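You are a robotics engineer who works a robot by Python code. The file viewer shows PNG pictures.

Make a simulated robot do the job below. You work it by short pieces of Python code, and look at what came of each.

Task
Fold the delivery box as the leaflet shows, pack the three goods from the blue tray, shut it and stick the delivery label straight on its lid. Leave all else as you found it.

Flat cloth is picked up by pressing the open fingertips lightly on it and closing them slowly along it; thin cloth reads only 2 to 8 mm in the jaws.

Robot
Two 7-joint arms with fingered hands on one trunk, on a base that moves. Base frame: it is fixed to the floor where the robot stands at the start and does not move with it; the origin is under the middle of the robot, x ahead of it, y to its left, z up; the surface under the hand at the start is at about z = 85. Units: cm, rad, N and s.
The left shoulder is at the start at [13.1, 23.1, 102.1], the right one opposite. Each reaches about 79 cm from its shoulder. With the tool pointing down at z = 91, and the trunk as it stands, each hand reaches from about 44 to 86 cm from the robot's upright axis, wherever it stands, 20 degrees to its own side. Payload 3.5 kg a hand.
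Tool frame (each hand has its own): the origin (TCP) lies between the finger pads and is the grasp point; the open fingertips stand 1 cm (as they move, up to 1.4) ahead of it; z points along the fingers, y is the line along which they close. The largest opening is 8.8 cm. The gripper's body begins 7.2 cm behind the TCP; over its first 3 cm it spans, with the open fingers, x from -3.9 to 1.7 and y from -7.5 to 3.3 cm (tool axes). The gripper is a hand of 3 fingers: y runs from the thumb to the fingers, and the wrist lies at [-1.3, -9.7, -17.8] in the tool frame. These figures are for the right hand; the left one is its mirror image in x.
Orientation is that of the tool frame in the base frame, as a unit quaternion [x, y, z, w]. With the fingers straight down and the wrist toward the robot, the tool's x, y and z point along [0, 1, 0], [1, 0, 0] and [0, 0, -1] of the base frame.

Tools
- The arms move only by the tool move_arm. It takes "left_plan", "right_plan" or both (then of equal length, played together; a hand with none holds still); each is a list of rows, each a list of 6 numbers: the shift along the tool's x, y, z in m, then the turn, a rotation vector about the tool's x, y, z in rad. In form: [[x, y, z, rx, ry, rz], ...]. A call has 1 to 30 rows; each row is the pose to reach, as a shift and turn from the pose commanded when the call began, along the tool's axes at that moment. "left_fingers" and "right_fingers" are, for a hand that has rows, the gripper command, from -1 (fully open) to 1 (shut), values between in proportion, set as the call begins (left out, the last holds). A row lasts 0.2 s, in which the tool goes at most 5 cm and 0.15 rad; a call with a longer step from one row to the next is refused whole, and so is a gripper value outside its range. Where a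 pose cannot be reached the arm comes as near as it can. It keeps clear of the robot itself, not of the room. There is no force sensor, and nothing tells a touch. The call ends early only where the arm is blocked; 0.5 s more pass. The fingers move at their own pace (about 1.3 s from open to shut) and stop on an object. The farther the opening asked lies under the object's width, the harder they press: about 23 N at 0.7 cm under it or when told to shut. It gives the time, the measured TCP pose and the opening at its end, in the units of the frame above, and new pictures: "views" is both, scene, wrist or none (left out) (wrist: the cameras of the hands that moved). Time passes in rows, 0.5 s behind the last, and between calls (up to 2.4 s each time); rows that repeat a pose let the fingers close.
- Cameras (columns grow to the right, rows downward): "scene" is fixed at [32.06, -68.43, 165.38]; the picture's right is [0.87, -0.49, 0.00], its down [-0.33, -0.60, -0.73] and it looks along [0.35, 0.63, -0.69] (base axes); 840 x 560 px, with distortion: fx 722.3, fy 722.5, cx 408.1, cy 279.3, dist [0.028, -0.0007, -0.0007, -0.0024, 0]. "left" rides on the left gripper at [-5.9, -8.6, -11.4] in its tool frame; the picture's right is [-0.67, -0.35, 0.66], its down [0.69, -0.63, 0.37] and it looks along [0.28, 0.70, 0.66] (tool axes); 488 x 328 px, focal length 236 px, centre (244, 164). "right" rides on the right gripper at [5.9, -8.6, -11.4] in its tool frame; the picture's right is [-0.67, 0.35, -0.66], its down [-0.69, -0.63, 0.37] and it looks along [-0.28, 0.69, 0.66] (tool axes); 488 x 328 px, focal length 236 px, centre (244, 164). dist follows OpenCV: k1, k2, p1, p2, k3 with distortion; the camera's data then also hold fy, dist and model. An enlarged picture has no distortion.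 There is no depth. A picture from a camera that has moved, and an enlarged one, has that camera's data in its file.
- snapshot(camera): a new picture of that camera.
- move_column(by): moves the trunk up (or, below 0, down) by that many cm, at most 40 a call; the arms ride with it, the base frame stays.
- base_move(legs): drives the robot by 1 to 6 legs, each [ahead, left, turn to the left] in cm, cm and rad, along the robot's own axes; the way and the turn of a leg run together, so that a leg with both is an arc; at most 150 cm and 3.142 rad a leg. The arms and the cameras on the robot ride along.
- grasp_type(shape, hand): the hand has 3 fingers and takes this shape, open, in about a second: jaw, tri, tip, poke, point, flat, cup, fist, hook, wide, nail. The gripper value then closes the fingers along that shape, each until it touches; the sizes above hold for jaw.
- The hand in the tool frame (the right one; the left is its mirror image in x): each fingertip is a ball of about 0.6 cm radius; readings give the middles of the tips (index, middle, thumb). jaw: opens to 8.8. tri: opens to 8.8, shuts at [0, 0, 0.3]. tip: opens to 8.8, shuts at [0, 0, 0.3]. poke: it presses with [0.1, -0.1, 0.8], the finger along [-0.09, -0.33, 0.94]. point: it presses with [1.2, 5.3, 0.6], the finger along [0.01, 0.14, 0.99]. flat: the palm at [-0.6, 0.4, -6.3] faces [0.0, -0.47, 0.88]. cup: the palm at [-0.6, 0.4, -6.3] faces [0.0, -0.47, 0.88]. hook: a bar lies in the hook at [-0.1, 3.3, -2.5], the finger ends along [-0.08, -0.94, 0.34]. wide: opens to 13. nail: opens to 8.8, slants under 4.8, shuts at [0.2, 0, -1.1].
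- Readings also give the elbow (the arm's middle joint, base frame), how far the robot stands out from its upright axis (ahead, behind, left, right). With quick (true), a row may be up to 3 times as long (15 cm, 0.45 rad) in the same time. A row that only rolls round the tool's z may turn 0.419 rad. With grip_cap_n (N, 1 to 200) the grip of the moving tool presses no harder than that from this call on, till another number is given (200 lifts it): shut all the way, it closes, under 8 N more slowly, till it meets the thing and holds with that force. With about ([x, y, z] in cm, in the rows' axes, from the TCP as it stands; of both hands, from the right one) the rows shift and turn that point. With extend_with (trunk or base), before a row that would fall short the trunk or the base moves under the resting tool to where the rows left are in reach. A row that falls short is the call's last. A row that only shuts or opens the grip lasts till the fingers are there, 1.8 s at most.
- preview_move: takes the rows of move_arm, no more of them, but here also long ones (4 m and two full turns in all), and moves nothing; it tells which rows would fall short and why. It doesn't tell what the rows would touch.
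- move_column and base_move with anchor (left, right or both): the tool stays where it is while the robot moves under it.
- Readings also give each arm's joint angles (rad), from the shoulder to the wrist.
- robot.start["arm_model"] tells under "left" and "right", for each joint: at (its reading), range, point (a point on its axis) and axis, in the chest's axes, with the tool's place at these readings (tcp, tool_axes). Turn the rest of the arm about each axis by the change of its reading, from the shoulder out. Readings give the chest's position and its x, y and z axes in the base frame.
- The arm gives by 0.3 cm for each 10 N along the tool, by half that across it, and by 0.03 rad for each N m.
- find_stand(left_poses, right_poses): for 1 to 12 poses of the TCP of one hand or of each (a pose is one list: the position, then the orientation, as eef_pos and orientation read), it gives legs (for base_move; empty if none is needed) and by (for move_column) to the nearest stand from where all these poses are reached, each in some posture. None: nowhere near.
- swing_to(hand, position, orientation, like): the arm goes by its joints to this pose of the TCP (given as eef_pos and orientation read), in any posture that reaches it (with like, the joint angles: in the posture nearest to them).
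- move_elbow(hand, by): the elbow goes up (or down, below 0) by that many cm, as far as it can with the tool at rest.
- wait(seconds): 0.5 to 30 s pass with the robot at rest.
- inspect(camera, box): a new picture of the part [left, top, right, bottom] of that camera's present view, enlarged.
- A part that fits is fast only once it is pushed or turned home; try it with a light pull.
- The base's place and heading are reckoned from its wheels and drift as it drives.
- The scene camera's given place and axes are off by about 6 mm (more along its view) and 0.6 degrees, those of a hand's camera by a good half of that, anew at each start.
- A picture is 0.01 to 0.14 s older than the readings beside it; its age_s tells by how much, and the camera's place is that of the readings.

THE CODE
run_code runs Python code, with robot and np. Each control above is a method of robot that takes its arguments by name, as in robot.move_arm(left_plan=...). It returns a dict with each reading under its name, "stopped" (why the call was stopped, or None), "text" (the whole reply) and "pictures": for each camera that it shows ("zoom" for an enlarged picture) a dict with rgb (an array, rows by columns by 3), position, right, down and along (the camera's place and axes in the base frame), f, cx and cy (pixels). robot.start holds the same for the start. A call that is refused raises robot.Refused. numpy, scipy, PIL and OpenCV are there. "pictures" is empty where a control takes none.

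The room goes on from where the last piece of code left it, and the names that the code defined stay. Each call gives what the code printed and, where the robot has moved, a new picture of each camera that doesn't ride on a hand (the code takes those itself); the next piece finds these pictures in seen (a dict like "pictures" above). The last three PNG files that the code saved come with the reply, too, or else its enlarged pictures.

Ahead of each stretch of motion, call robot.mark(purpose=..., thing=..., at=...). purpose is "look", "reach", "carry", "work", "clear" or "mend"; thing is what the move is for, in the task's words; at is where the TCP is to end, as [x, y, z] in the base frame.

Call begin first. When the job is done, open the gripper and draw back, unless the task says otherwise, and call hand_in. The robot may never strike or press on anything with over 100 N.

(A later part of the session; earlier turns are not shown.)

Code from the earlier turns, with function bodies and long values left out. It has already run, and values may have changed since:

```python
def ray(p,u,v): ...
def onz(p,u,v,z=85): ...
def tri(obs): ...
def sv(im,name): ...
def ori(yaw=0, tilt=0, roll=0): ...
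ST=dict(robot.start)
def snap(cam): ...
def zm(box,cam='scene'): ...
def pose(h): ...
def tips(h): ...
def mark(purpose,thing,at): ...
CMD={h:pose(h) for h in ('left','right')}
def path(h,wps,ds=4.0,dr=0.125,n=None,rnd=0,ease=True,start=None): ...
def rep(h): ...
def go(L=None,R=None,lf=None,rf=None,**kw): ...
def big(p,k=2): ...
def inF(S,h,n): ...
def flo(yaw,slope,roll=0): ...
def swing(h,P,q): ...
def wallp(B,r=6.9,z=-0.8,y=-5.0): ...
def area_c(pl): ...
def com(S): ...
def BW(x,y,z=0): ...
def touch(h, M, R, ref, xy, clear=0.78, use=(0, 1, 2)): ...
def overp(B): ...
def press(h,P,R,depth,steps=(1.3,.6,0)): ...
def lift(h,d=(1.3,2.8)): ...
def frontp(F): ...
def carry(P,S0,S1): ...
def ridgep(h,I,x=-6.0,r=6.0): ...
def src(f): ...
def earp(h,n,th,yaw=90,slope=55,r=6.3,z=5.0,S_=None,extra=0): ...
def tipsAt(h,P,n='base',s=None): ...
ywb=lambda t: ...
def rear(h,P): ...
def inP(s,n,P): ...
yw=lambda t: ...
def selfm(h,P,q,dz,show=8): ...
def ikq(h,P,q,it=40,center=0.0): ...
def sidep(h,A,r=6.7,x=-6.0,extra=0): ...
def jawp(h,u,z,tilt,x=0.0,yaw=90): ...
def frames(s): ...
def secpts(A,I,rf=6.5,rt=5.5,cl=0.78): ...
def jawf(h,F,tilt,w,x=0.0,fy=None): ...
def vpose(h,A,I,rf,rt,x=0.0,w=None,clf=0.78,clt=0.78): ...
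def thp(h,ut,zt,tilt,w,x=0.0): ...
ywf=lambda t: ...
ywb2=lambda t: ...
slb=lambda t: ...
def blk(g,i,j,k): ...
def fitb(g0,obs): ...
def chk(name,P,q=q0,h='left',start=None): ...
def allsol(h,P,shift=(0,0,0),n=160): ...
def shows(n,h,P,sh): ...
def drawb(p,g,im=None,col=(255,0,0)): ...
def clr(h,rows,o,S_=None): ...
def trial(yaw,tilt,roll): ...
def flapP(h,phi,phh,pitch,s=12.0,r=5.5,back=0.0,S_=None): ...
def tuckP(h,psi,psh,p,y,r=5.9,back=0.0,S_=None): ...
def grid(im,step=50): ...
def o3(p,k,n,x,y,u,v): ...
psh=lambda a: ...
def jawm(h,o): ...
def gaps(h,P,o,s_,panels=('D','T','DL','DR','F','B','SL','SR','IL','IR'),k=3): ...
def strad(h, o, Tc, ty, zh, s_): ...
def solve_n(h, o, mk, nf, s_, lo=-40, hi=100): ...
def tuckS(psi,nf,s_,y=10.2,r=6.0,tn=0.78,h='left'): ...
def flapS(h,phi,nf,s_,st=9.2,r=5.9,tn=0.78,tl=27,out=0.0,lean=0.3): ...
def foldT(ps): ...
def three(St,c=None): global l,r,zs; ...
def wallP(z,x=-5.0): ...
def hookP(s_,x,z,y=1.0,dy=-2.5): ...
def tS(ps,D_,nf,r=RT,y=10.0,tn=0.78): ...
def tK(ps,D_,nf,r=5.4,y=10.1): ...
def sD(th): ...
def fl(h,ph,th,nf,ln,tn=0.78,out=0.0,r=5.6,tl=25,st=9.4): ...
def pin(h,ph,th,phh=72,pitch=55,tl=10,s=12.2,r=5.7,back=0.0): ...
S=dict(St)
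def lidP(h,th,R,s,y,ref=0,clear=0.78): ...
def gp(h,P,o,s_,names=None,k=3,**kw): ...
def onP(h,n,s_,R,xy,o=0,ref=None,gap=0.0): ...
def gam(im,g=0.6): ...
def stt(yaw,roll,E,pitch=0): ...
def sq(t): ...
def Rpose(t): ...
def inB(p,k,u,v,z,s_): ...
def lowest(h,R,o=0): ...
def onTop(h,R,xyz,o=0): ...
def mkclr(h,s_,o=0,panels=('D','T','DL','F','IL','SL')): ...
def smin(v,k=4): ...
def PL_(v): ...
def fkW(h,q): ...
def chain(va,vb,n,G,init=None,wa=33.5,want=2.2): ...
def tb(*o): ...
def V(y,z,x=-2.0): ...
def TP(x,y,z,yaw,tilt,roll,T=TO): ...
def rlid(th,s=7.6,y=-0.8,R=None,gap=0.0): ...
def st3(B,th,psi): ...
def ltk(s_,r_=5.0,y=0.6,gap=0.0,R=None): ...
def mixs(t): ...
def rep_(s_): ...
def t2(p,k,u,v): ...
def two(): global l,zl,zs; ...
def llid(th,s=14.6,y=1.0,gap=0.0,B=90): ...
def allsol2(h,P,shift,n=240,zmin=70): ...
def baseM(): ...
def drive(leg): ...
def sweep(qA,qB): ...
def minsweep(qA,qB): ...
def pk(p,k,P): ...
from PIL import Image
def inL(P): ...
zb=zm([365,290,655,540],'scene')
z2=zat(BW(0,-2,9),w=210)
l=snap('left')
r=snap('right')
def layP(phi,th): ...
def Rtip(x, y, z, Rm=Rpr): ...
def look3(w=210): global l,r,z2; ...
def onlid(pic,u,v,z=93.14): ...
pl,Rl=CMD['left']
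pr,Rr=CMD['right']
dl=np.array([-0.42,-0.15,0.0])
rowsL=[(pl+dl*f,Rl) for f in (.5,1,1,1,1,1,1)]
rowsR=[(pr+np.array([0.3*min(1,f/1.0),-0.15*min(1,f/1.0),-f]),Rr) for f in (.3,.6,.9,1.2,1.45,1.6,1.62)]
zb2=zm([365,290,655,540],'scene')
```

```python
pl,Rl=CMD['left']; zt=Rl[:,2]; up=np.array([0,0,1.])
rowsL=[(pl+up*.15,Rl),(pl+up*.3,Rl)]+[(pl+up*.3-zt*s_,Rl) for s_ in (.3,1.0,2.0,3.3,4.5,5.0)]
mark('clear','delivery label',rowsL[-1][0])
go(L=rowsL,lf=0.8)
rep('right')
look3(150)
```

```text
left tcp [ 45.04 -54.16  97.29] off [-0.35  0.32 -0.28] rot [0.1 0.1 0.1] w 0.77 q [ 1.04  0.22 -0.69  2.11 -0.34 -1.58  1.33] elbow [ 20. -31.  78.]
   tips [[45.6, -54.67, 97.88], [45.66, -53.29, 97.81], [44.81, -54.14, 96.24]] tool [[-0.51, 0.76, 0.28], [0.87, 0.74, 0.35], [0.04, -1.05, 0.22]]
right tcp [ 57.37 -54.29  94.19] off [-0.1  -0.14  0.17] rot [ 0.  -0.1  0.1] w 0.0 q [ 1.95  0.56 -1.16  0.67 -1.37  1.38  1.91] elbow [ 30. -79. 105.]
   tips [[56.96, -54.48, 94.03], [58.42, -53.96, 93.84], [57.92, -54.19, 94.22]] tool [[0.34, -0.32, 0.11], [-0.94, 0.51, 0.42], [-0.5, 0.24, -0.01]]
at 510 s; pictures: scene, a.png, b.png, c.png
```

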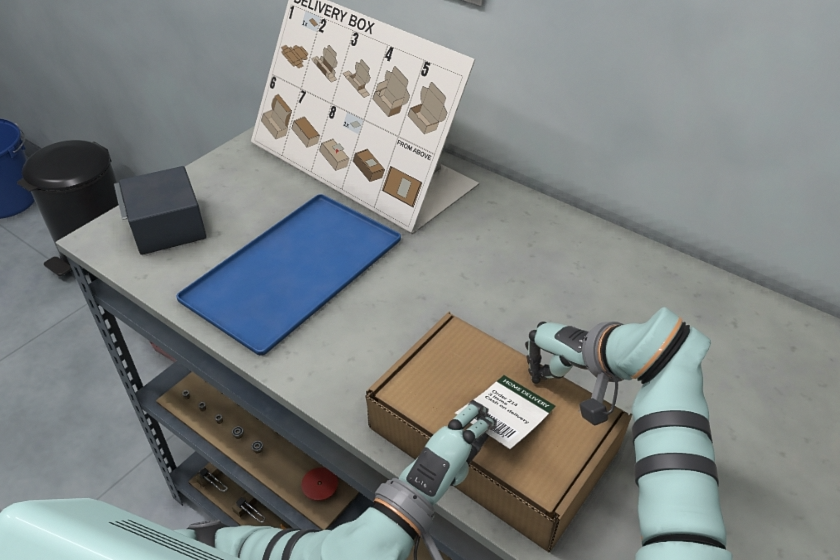

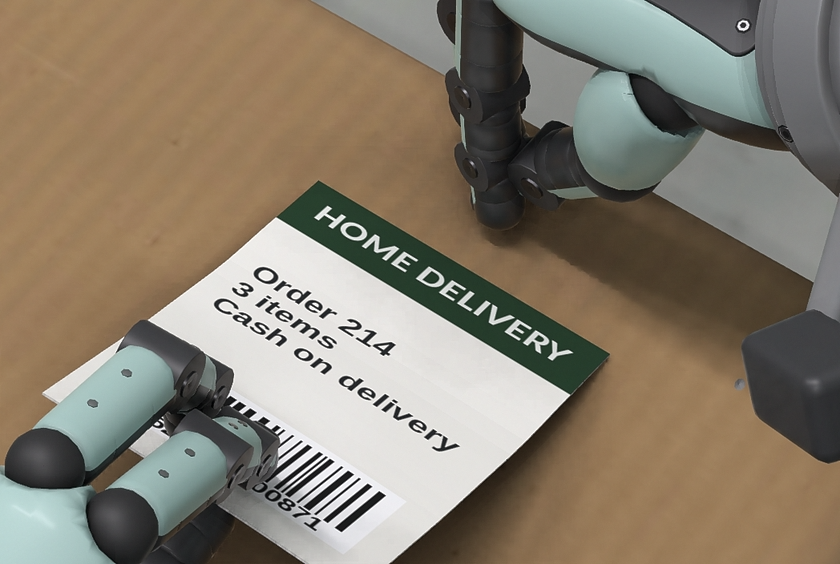

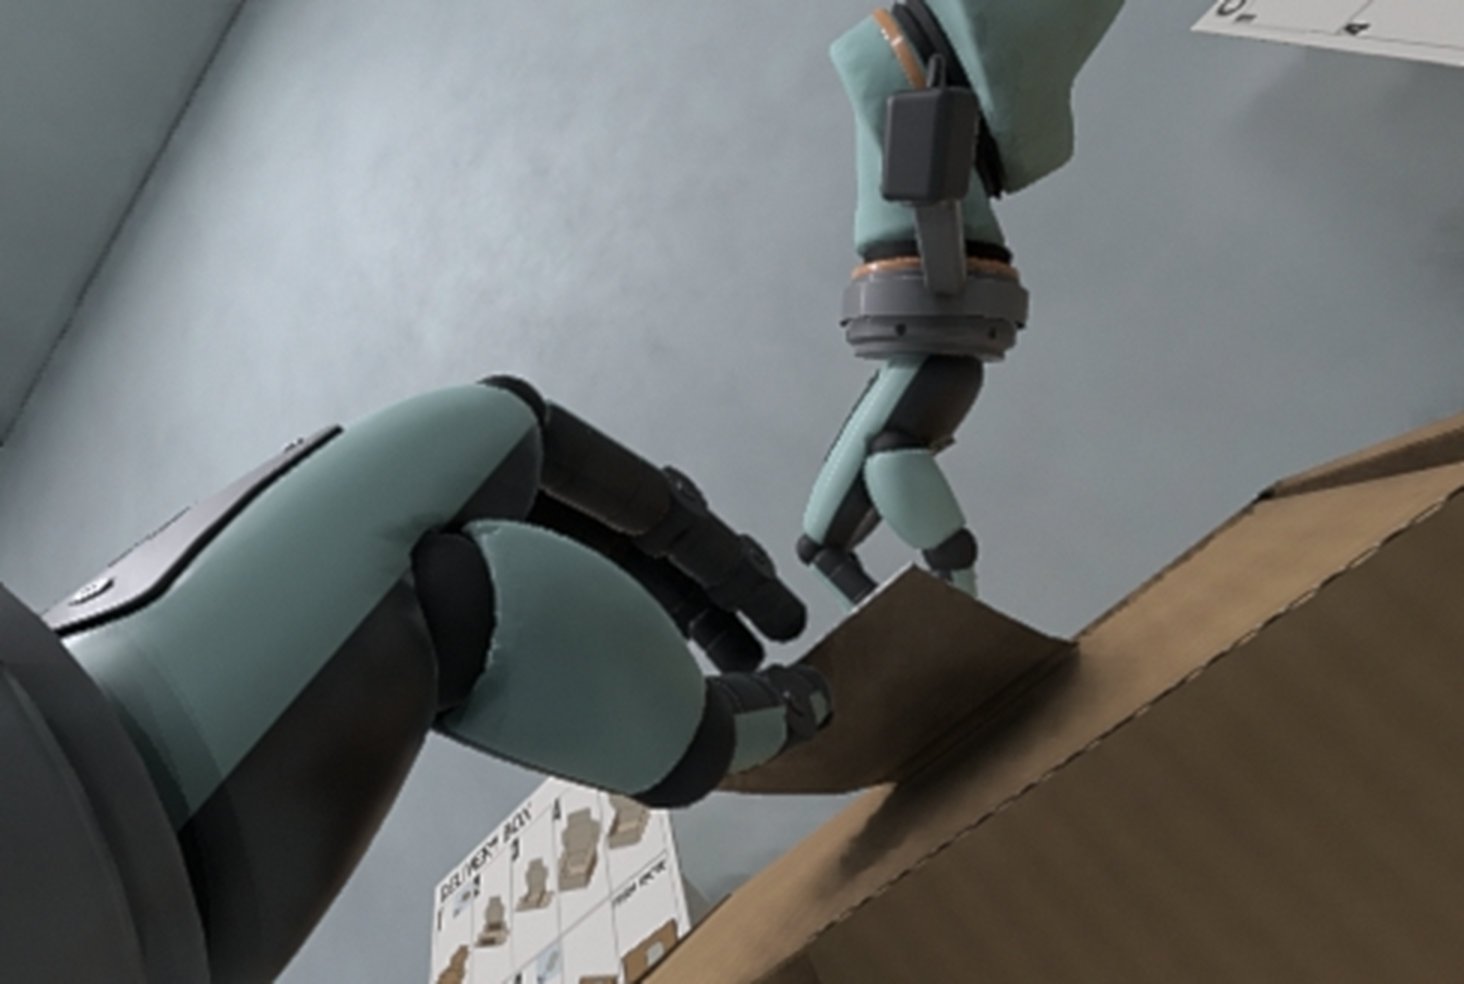

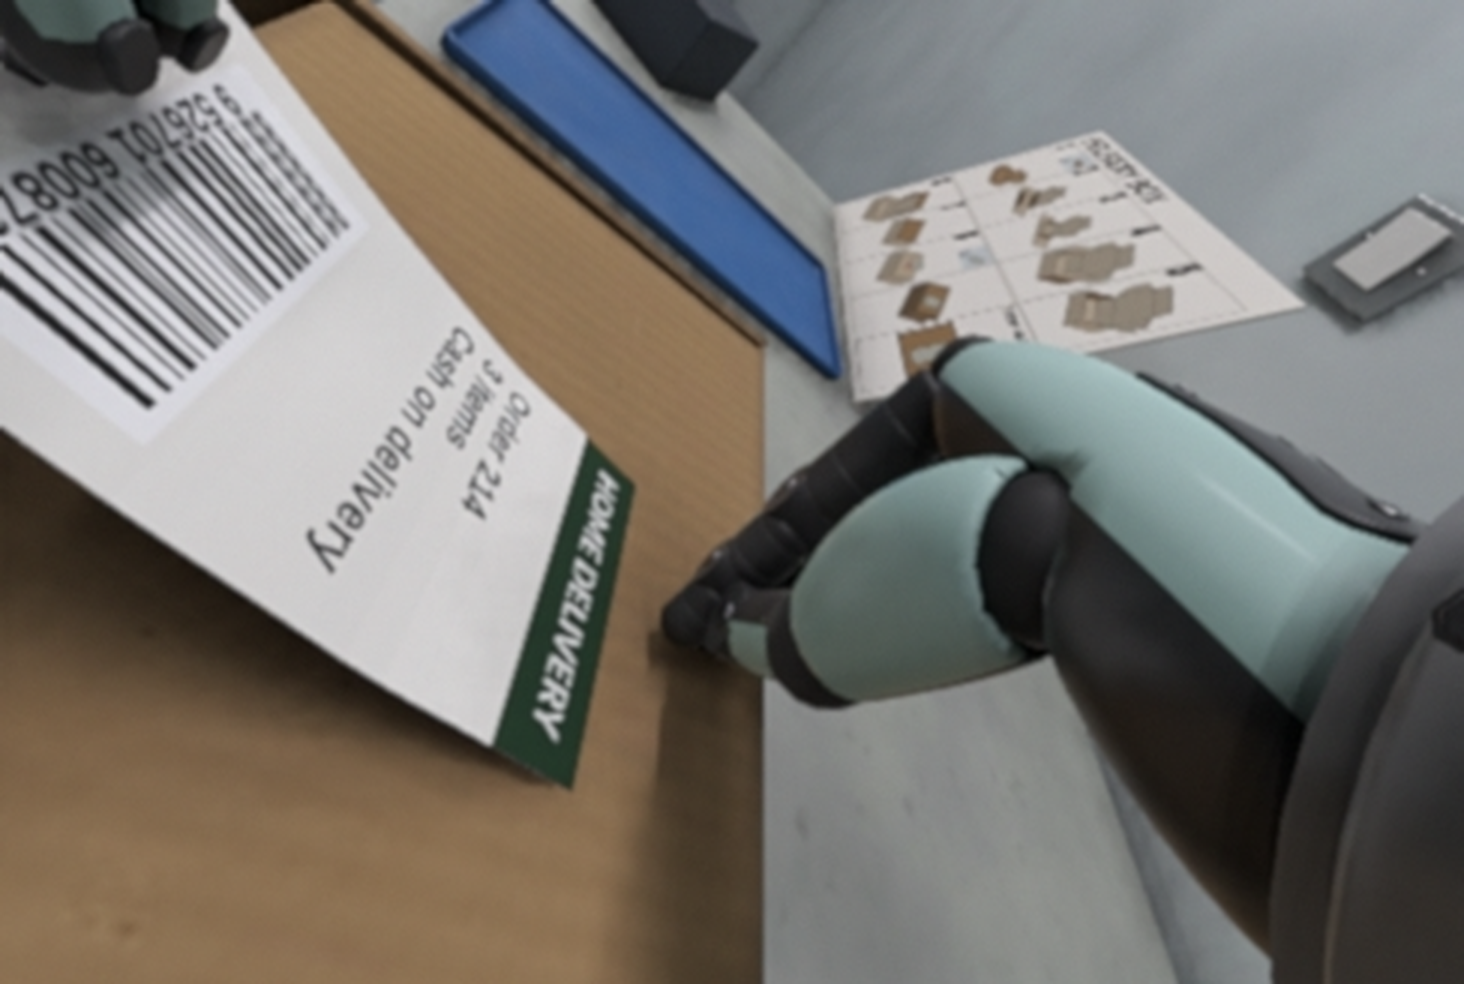

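```python
zb3=zm([350,300,640,560],'scene'); sv(zb3['rgb'],'a.png')
zl=zm([230,160,380,280],'left'); sv(np.array(Image.fromarray(gam(zl['rgb'],0.6)).resize((1464,984),Image.LANCZOS)),'b.png')
z4=zm([440,365,570,460],'scene'); sv(z4['rgb'],'c.png')
print('FR',tb((z2,609,354),t2(r,3,571,790),t2(l,3,1079,644)),tb((z2,609,354),t2(r,3,571,790)),'FL',tb((z2,318,180),t2(r,3,636,486)),'GR',tb((z2,570,394),t2(r,3,492,745)),'GL',tb((z2,277,218),t2(r,3,589,438)))
```

```text
FR [ 1.06 -6.1   8.16] [ 0.84 -6.23  8.51] FL [1.3  1.42 8.2 ] GR [-0.73 -6.11  8.71] GL [-0.4   1.46  8.59]
at 510 s; pictures: a.png, b.png, c.png
```

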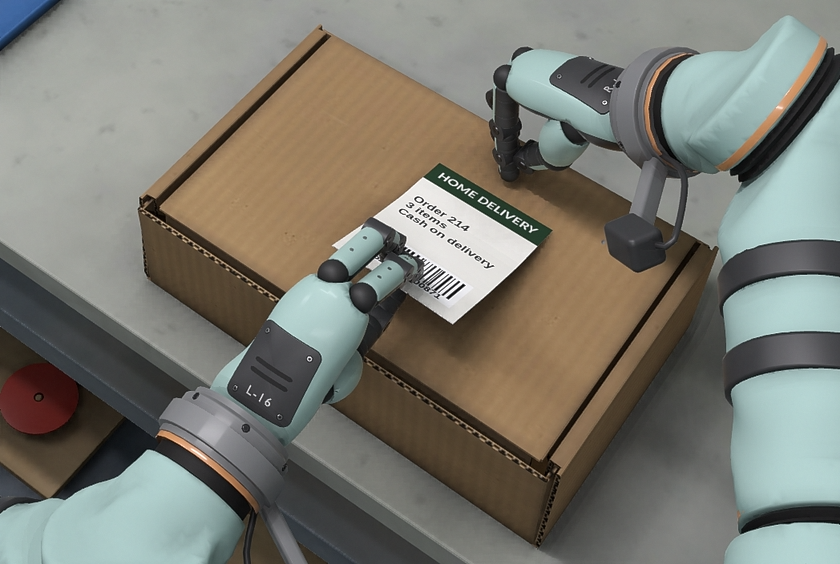

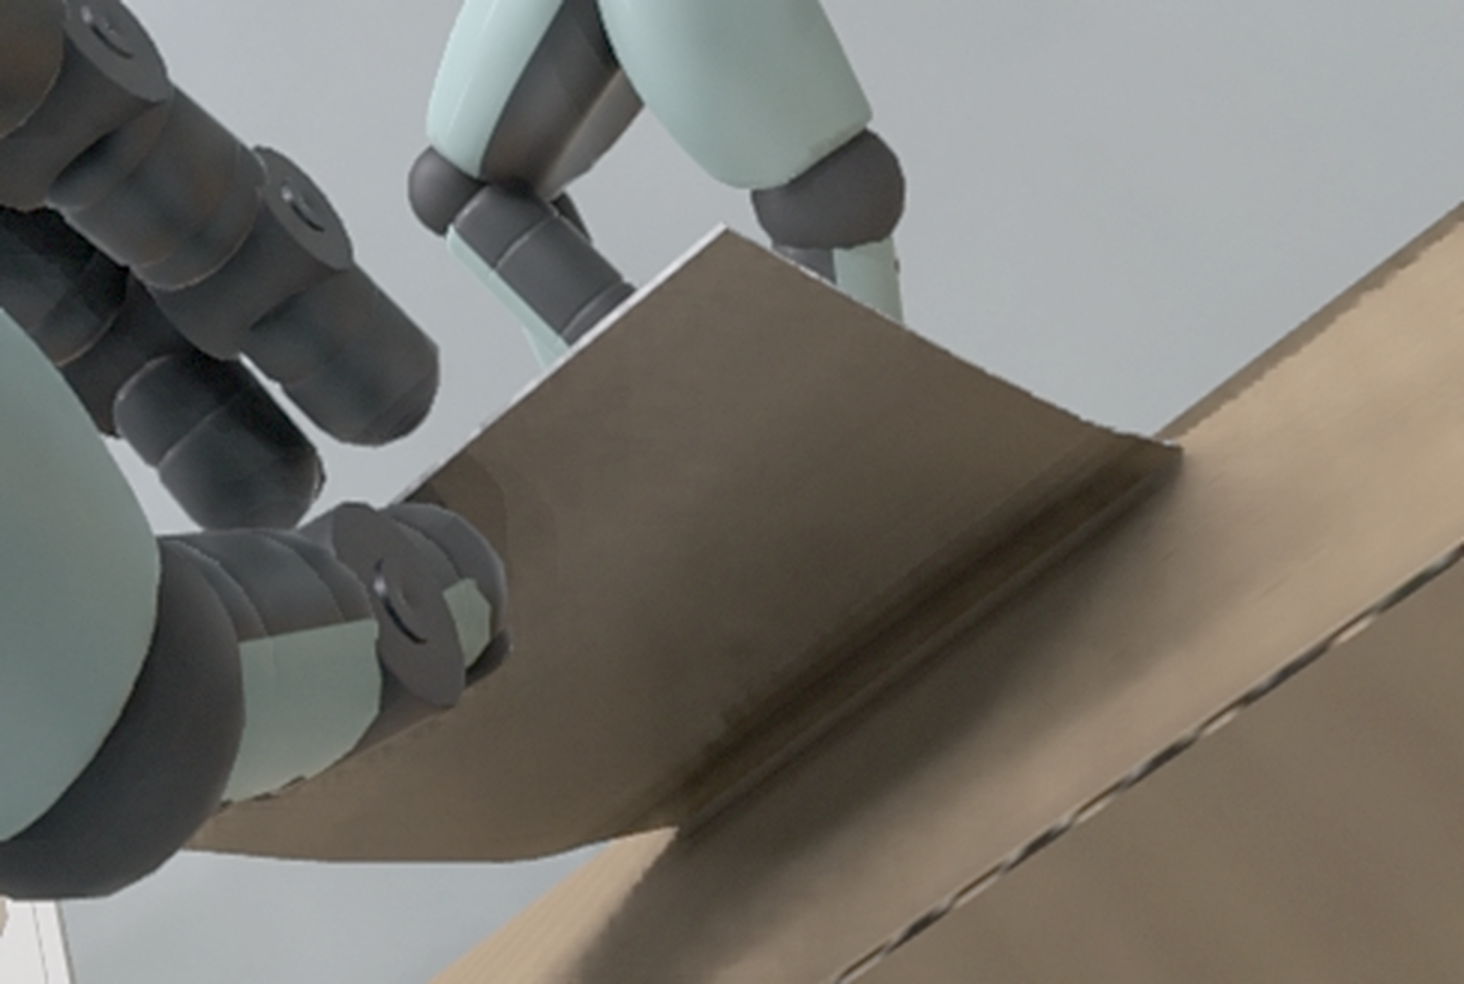

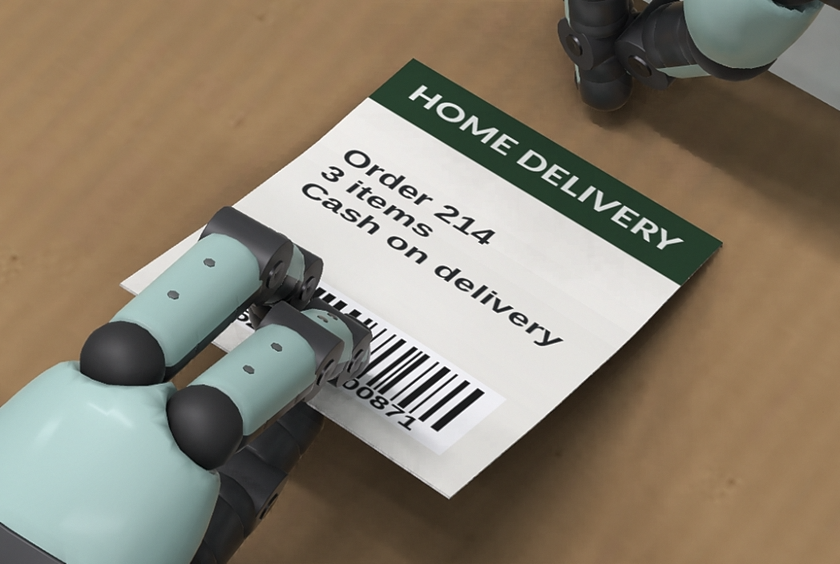

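```python
for n,(u,v) in {'FL':(162,217),'FR':(541,461),'BL':(328,38),'BR':(695,245)}.items(): print('lid',n,onlid(zb3,u,v))
for n,(a_,b_) in {'botFL':((zb,127,283),(zb3,146,276)),'botFR':((zb,538,547),(zb3,538,546))}.items(): print(n,onlid(*a_,z=85.0),onlid(*b_,z=85.0))
for n,(a_,b_) in {'ridgeBL':((zb,301,26),(zb3,321,27)),'ridgeBR':((zb,714,240),(zb3,717,246)),'ridgeFR':((zb,561,465),(zb3,558,468)),'ridgeFL':((zb,123,203),(zb3,139,199))}.items(): print(n,onlid(*a_,z=93.4),onlid(*b_,z=93.4))
pL,RL=pose('left')
P={}
P['NR']=tri([(z4,450,498),t2(zl,3,724,226)]); P['FR']=tri([(z4,723,243),t2(zl,3,1184,447),t2(r,3,571,790)]); P['FL']=tri([(z4,414,58),t2(zl,3,678,832),t2(r,3,636,486)])
for k,(X,res) in P.items(): print(k,np.round(X,2),np.round(res,2),inL(X))
print(tips('left'))
print(ST.keys())
```

```text
lid FL [-11.36  11.94   7.97]
lid FR [-11.54 -12.49   7.97]
lid BL [ 5.74 12.35  7.97]
lid BR [  5.15 -12.93   7.97]
botFL [-8.47 13.91 -0.17] [-10.83  13.92  -0.17]
botFR [ -8.43 -13.58  -0.17] [-11.41 -13.52  -0.17]
ridgeBL [ 8.43 13.44  8.23] [ 6.05 13.11  8.23]
ridgeBR [  8.62 -13.73   8.23] [  5.63 -13.97   8.23]
ridgeFR [ -8.54 -13.49   8.23] [-11.51 -13.39   8.23]
ridgeFL [-8.94 13.54  8.23] [-11.32  13.65   8.23]
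NR [ 44.65 -57.66  96.8 ] [0.03 0.03] [-3.48 -0.65 -0.13]
FR [ 55.39 -57.95  93.3 ] [0.06 0.02 0.07] [-3.72  0.54 11.1 ]
FL [ 55.65 -50.35  93.24] [0.05 0.04 0.06] [ 3.88  0.69 11.32]
[[ 45.604 -54.665  97.877]
 [ 45.66  -53.286  97.809]
 [ 44.81  -54.14   96.241]]
dict_keys(['stopped', 'text', 't', 'left_eef_pos', 'left_orientation', 'left_width', 'left_shape', 'left_fingertips', 'left_joint angles', 'left_elbow', 'right_eef_pos', 'right_orientation', 'right_width', 'right_shape', 'right_fingertips', 'right_joint angles', 'right_elbow', 'trunk travel left (down, up)', 'robot x, y, heading', 'stands out', 'chest position', 'chest axes', 'pictures', 'arm_model', "left joints allow a turn about the tool's z of", "right joints allow a turn about the tool's z of", 'right hand out of reach, approached as far as the arm can'])
at 510 s; pictures: none, as the robot has not moved
```

```python
S['a']-=2.7; S['b']-=0.1; S['yaw']-=1.3
for n,(u,v) in {'FL':(162,217),'FR':(541,461),'BL':(328,38),'BR':(695,245)}.items(): print('lid',n,onlid(zb3,u,v))
pl,Rl=CMD['left']; zt=Rl[:,2]; pr,Rr=CMD['right']
rowsL=[(pl+zt*s_,Rl) for s_ in (0,0.35,.75,1.0)]
rowsR=[(pr+up*s_,Rr) for s_ in (.5,1.4,2.6,3.2)]
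mark('mend','delivery label',rowsL[-1][0])
go(L=rowsL,R=rowsR)
def look4():
    global z4,zl,r,pL,RL
    z4=zm([440,355,580,460],'scene'); sv(z4['rgb'],'a.png')
    zl=zm([230,160,410,320],'left'); sv(np.array(Image.fromarray(gam(zl['rgb'],0.6)).resize((1464,984),Image.LANCZOS)),'b.png')
    r=snap('right'); sv(np.array(Image.fromarray(r['rgb']).resize((1464,984),Image.LANCZOS)),'c.png')
    pL,RL=pose('left')
look4()
```

```text
lid FL [-8.93 11.82  7.97]
lid FR [ -8.56 -12.6    7.97]
lid BL [ 8.16 12.62  7.97]
lid BR [  8.14 -12.66   7.97]
left tcp [ 46.14 -54.23  97.1 ] off [-0.16  0.26 -0.07] rot [0.3 0.  0.1] w 1.03 q [ 1.05  0.22 -0.68  2.08 -0.34 -1.55  1.35] elbow [ 20. -31.  78.]
   tips [[46.7, -54.74, 97.69], [46.76, -53.36, 97.62], [45.75, -54.23, 96.07]] tool [[-0.51, 0.76, 0.28], [0.87, 0.74, 0.35], [0.02, -1.1, 0.07]]
right tcp [ 57.43 -53.94  97.09] off [-0.04  0.22 -0.13] rot [-0.1  0.2  0.2] w 0.0 q [ 2.02  0.54 -1.17  0.59 -1.37  1.45  1.88] elbow [ 29. -78. 107.]
   tips [[57.02, -54.13, 96.94], [58.48, -53.61, 96.73], [57.98, -53.84, 97.12]] tool [[0.34, -0.32, 0.11], [-0.94, 0.51, 0.42], [-0.5, 0.24, -0.01]]
at 511 s; pictures: scene, a.png, b.png, c.png
```

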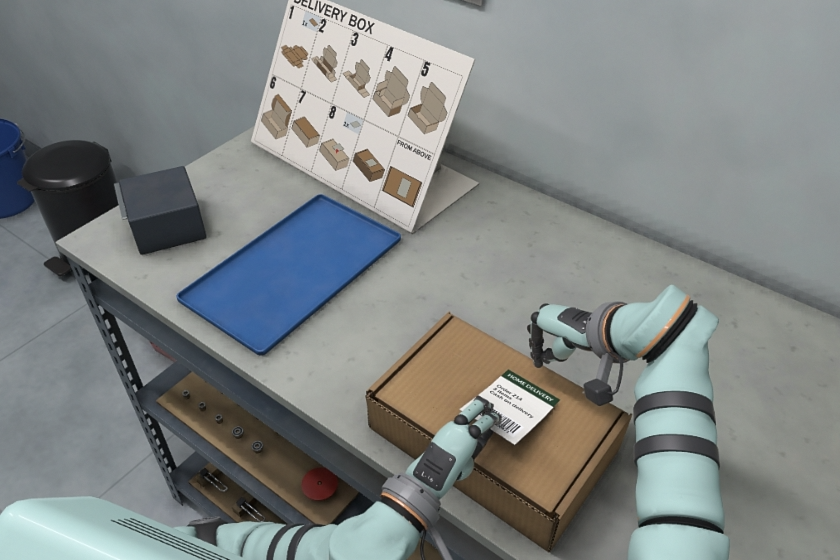

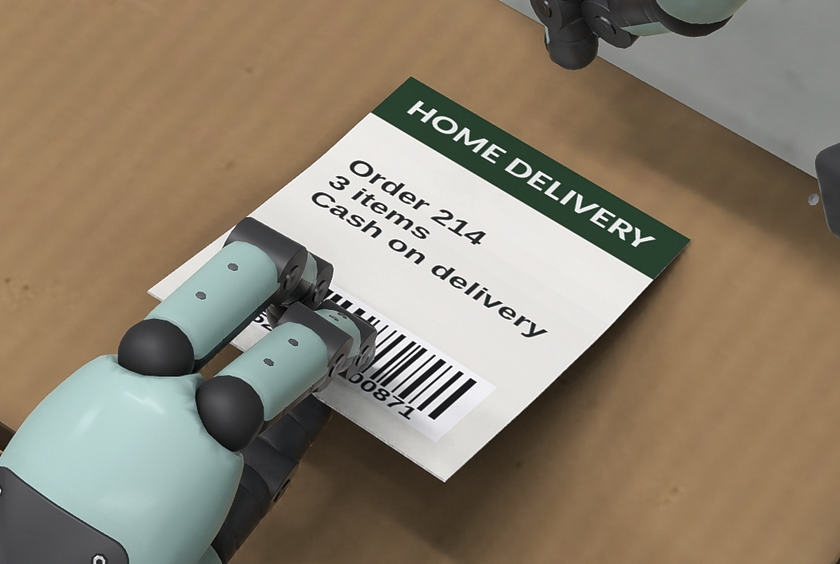

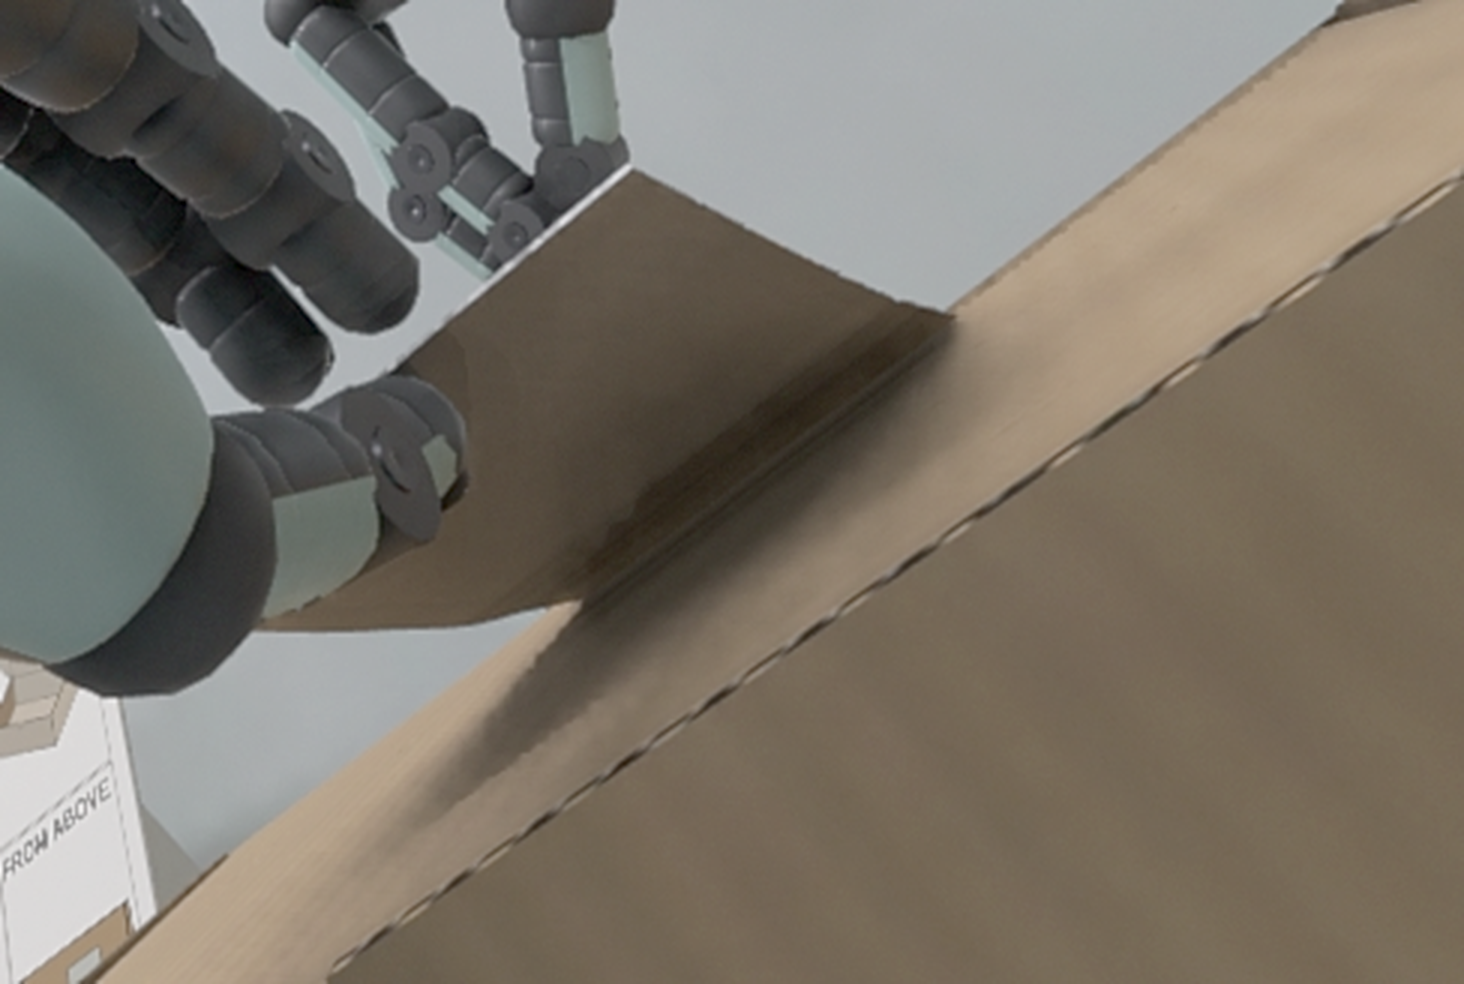

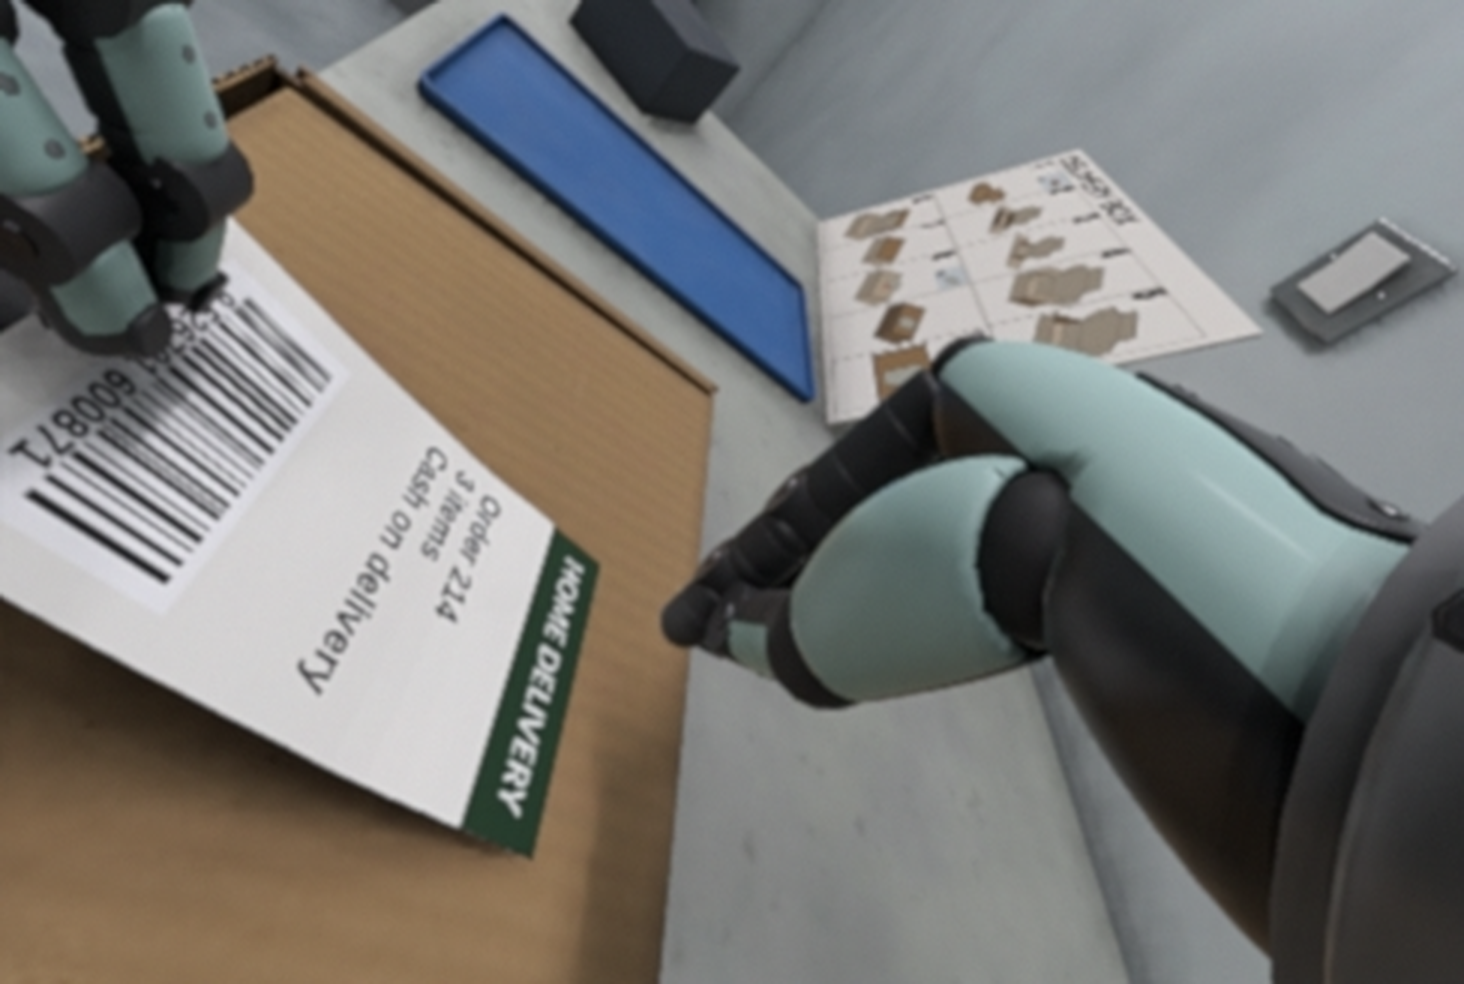

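```python
def inBx(X): return np.round((np.linalg.inv(frames(S)['base'])@np.r_[X,1])[:3],2)
P={}
P['NR']=tri([(z4,445,482),t2(zl,3,629,166)]); P['FR']=tri([(z4,691,239),t2(zl,3,958,316),t2(r,3,531,858)]); P['FL']=tri([(z4,412,76),t2(zl,3,580,605),t2(r,3,599,566)])
P['GR']=tri([(z4,654,279),t2(r,3,460,826)]); P['GL']=tri([(z4,371,113),t2(r,3,556,526)])
for k,(X,res) in P.items(): print(k,np.round(X,2),np.round(res,2),inL(X),inBx(X))
print(ST['text'])
zt_=zm([245,195,295,240],'left'); sv(np.array(Image.fromarray(gam(zt_['rgb'],0.5)).resize((1464,984),Image.LANCZOS)),'b.png')
zt2=zm([475,410,505,445],'scene'); sv(gam(zt2['rgb'],0.6),'a.png')
zt3=zm([0,60,110,140],'right'); sv(np.array(Image.fromarray(gam(zt3['rgb'],0.7)).resize((1464,984),Image.LANCZOS)),'c.png')
```

```text
NR [ 45.64 -57.65  96.44] [0.06 0.06] [-3.41 -0.85 -0.16] [-5.83 -5.82 11.27]
FR [ 56.57 -57.93  93.25] [0.06 0.04 0.05] [-3.65  0.69 11.12] [ 5.1  -5.9   8.08]
FL [ 56.78 -50.31  93.17] [0.09 0.08 0.07] [ 3.97  0.79 11.3 ] [5.17 1.72 8.  ]
GR [ 54.75 -57.97  93.77] [0.01 0.01] [-3.7   0.42  9.24] [ 3.28 -5.97  8.6 ]
GL [ 55.02 -50.31  93.61] [0.01 0.01] [3.96 0.48 9.51] [3.41 1.69 8.44]
t: 0.0
left_eef_pos: [52.71, 25.18, 114.5]
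left_orientation: [0.707, 0.708, -0.001, -0.001]
left_width: 8.77
left_shape: jaw
left_fingertips: [[-0.46, 4.86, 0.2], [0.92, 5.02, 0.28], [0.04, -5.07, 0.12]]
left_joint angles: [2.194, 1.421, -0.941, 1.728, 2.402, -2.244, 1.634]
left_elbow: [29.51, 44.91, 115.0]
right_eef_pos: [55.47, -15.52, 104.22]
right_orientation: [0.708, 0.706, -0.001, -0.001]
right_width: 8.74
right_shape: jaw
right_fingertips: [[0.46, 4.95, 0.26], [-0.87, 5.0, 0.25], [-0.04, -4.99, 0.1]]
right_joint angles: [2.346, 1.29, -1.422, 1.915, -2.131, 1.735, -2.513]
right_elbow: [31.95, -41.71, 116.83]
trunk travel left (down, up): [-10.0, 35.5]
robot x, y, heading: [0.21, 0.02, 0.0]
stands out: [61.9, 24.1, 52.1, 48.1]
chest position: [7.28, 0.07, 100.75]
chest axes: [[0.9447, -0.0001, -0.3278], [0.0, 1.0, -0.0003], [0.3278, 0.0003, 0.9447]]
at 511 s; pictures: b.png, a.png, c.png
```

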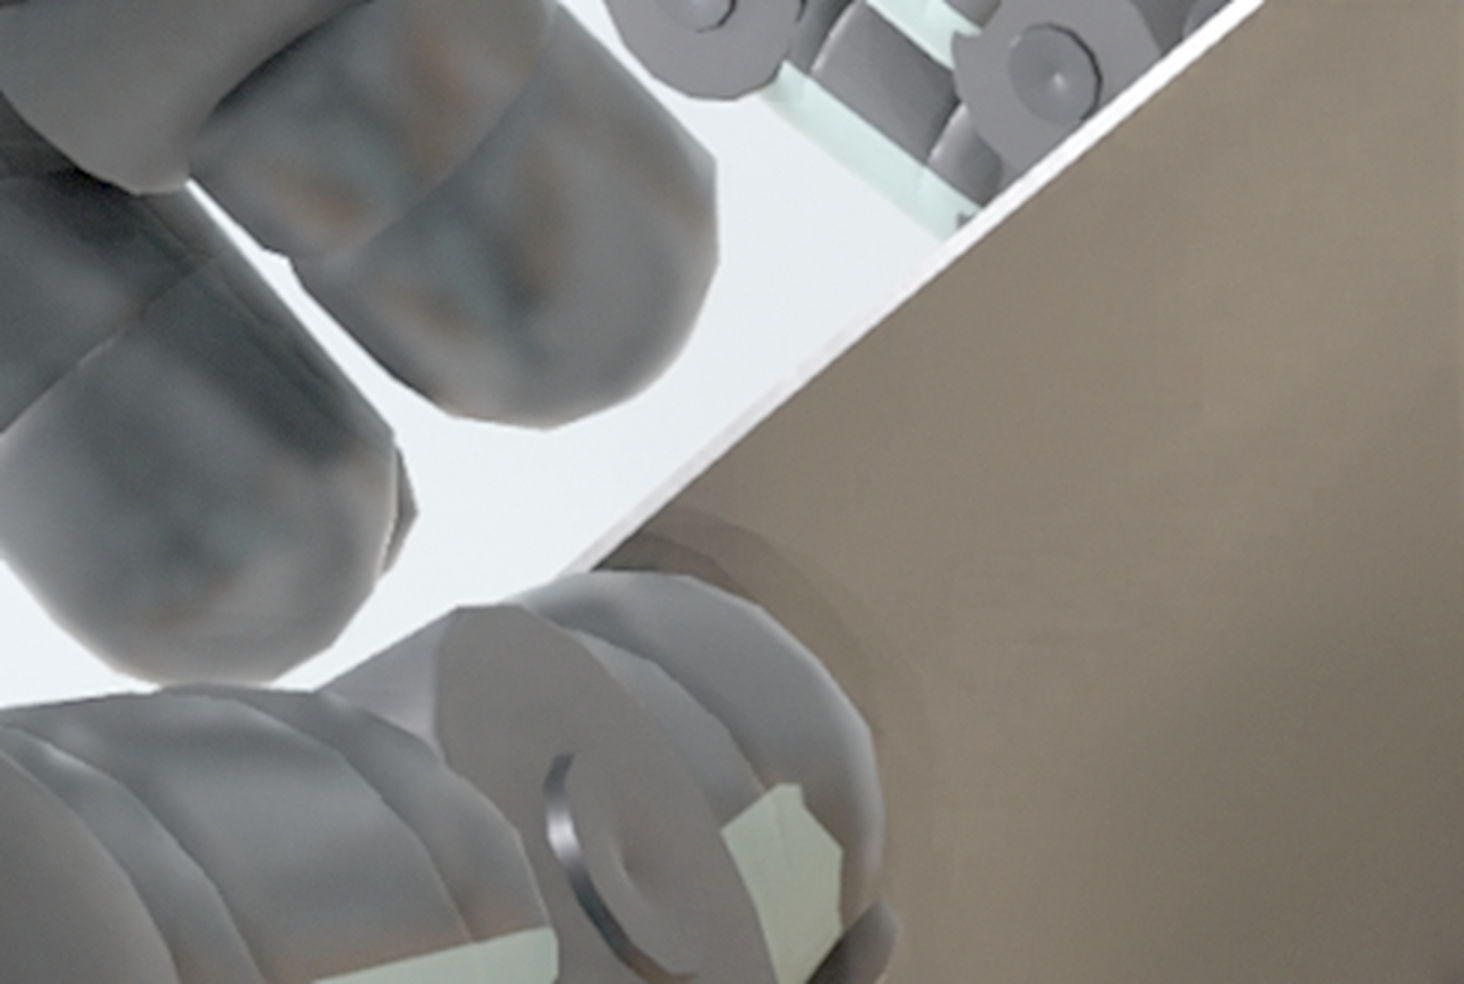

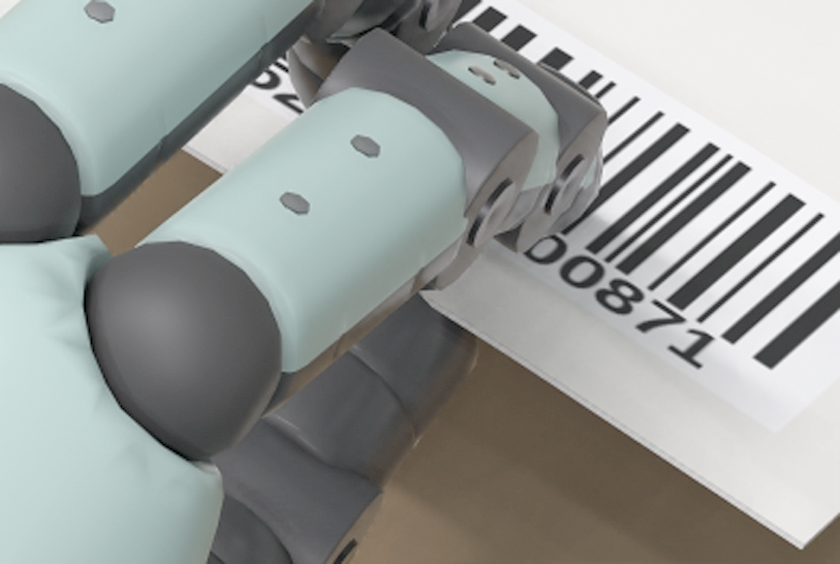

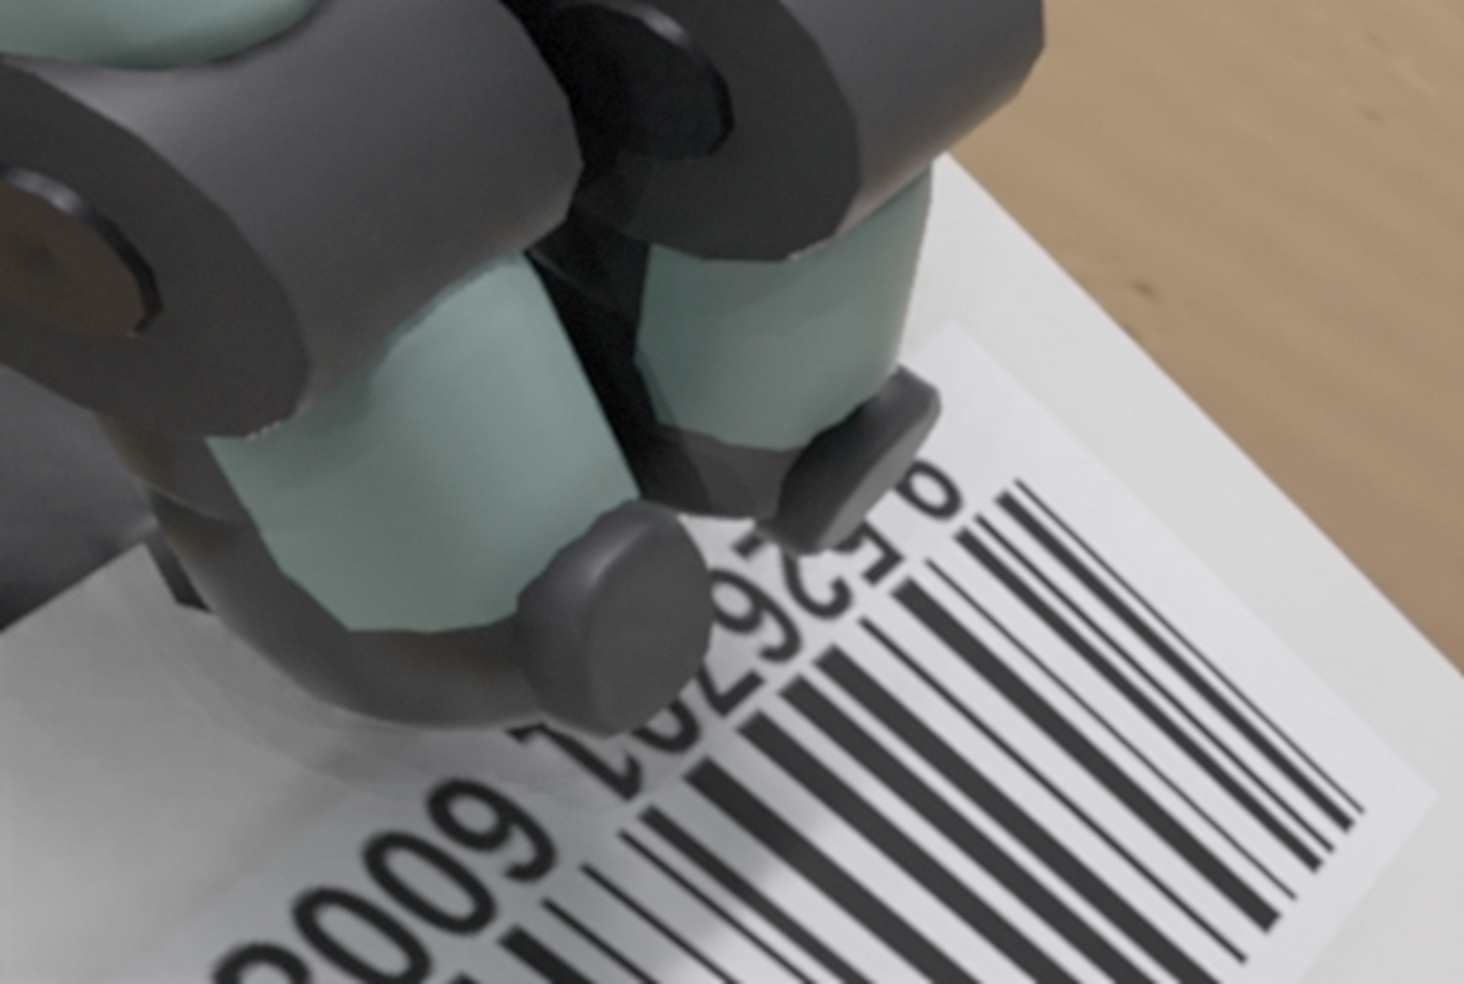

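```python
pl,Rl=CMD['left']; pr,Rr=CMD['right']
offR=np.array([-0.06,0.15,-0.15]); mid=np.array([-0.94,0.51,0.42])
Rpr=ori(75,12,3)
ex=frames(S)['base'][:3,0]; ey=frames(S)['base'][:3,1]
# near edge from height 3.3 to 1.25; far edge from 5.13 to 5.65
def nearx(hh): return np.sqrt(11.4**2-hh**2) if hh>2.6 else None
wp=[(pl+ex*0.25+ey*0.03-up*0.5,Rl),(pl+ex*0.3+ey*0.06-up*1.2,Rl),(pl+ex*0.3+ey*0.08-up*2.05,Rl)]
rowsL=path('left',wp,n=6)
rowsR=path('right',[Rtip(4.2,-2.0,11.0),Rtip(4.0,-2.0,9.2)],n=6,rnd=0.8)
for a_,b_ in zip(rowsL,rowsR): print(inBx(a_[0]),inBx(b_[0]))
mark('mend','delivery label',rowsL[-1][0])
go(L=rowsL,R=rowsR)
look4()
```

```text
[-5.12 -2.63 11.77] [ 5.43 -2.18 12.06]
[-4.97 -2.6  11.38] [ 4.59 -2.3  12.08]
[-4.94 -2.59 10.96] [ 3.76 -2.42 12.04]
[-4.93 -2.57 10.54] [ 3.18 -2.49 11.48]
[-4.93 -2.56 10.12] [ 3.06 -2.49 10.64]
[-4.93 -2.56  9.95] [ 3.03 -2.49 10.3 ]
left tcp [ 46.3  -54.25  95.02] off [-0.3   0.17 -0.1 ] rot [0.3 0.  0.1] w 0.79 q [ 1.01  0.24 -0.7   2.05 -0.39 -1.52  1.38] elbow [ 19. -30.  77.]
   tips [[46.87, -54.75, 95.61], [46.92, -53.37, 95.54], [45.98, -54.26, 93.92]] tool [[-0.51, 0.76, 0.28], [0.87, 0.74, 0.35], [0.0, -1.14, 0.15]]
right tcp [ 54.38 -54.38  95.45] off [-0.18  0.11 -0.02] rot [-0.1  0.2  0.2] w 0.0 q [ 1.93  0.7  -1.15  0.96 -1.38  1.3   2.1 ] elbow [ 29. -83. 105.]
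   tips [[53.96, -54.57, 95.3], [55.42, -54.05, 95.09], [54.92, -54.28, 95.48]] tool [[0.34, -0.32, 0.11], [-0.94, 0.51, 0.42], [-0.5, 0.24, -0.01]]
at 513 s; pictures: scene, a.png, b.png, c.png
```

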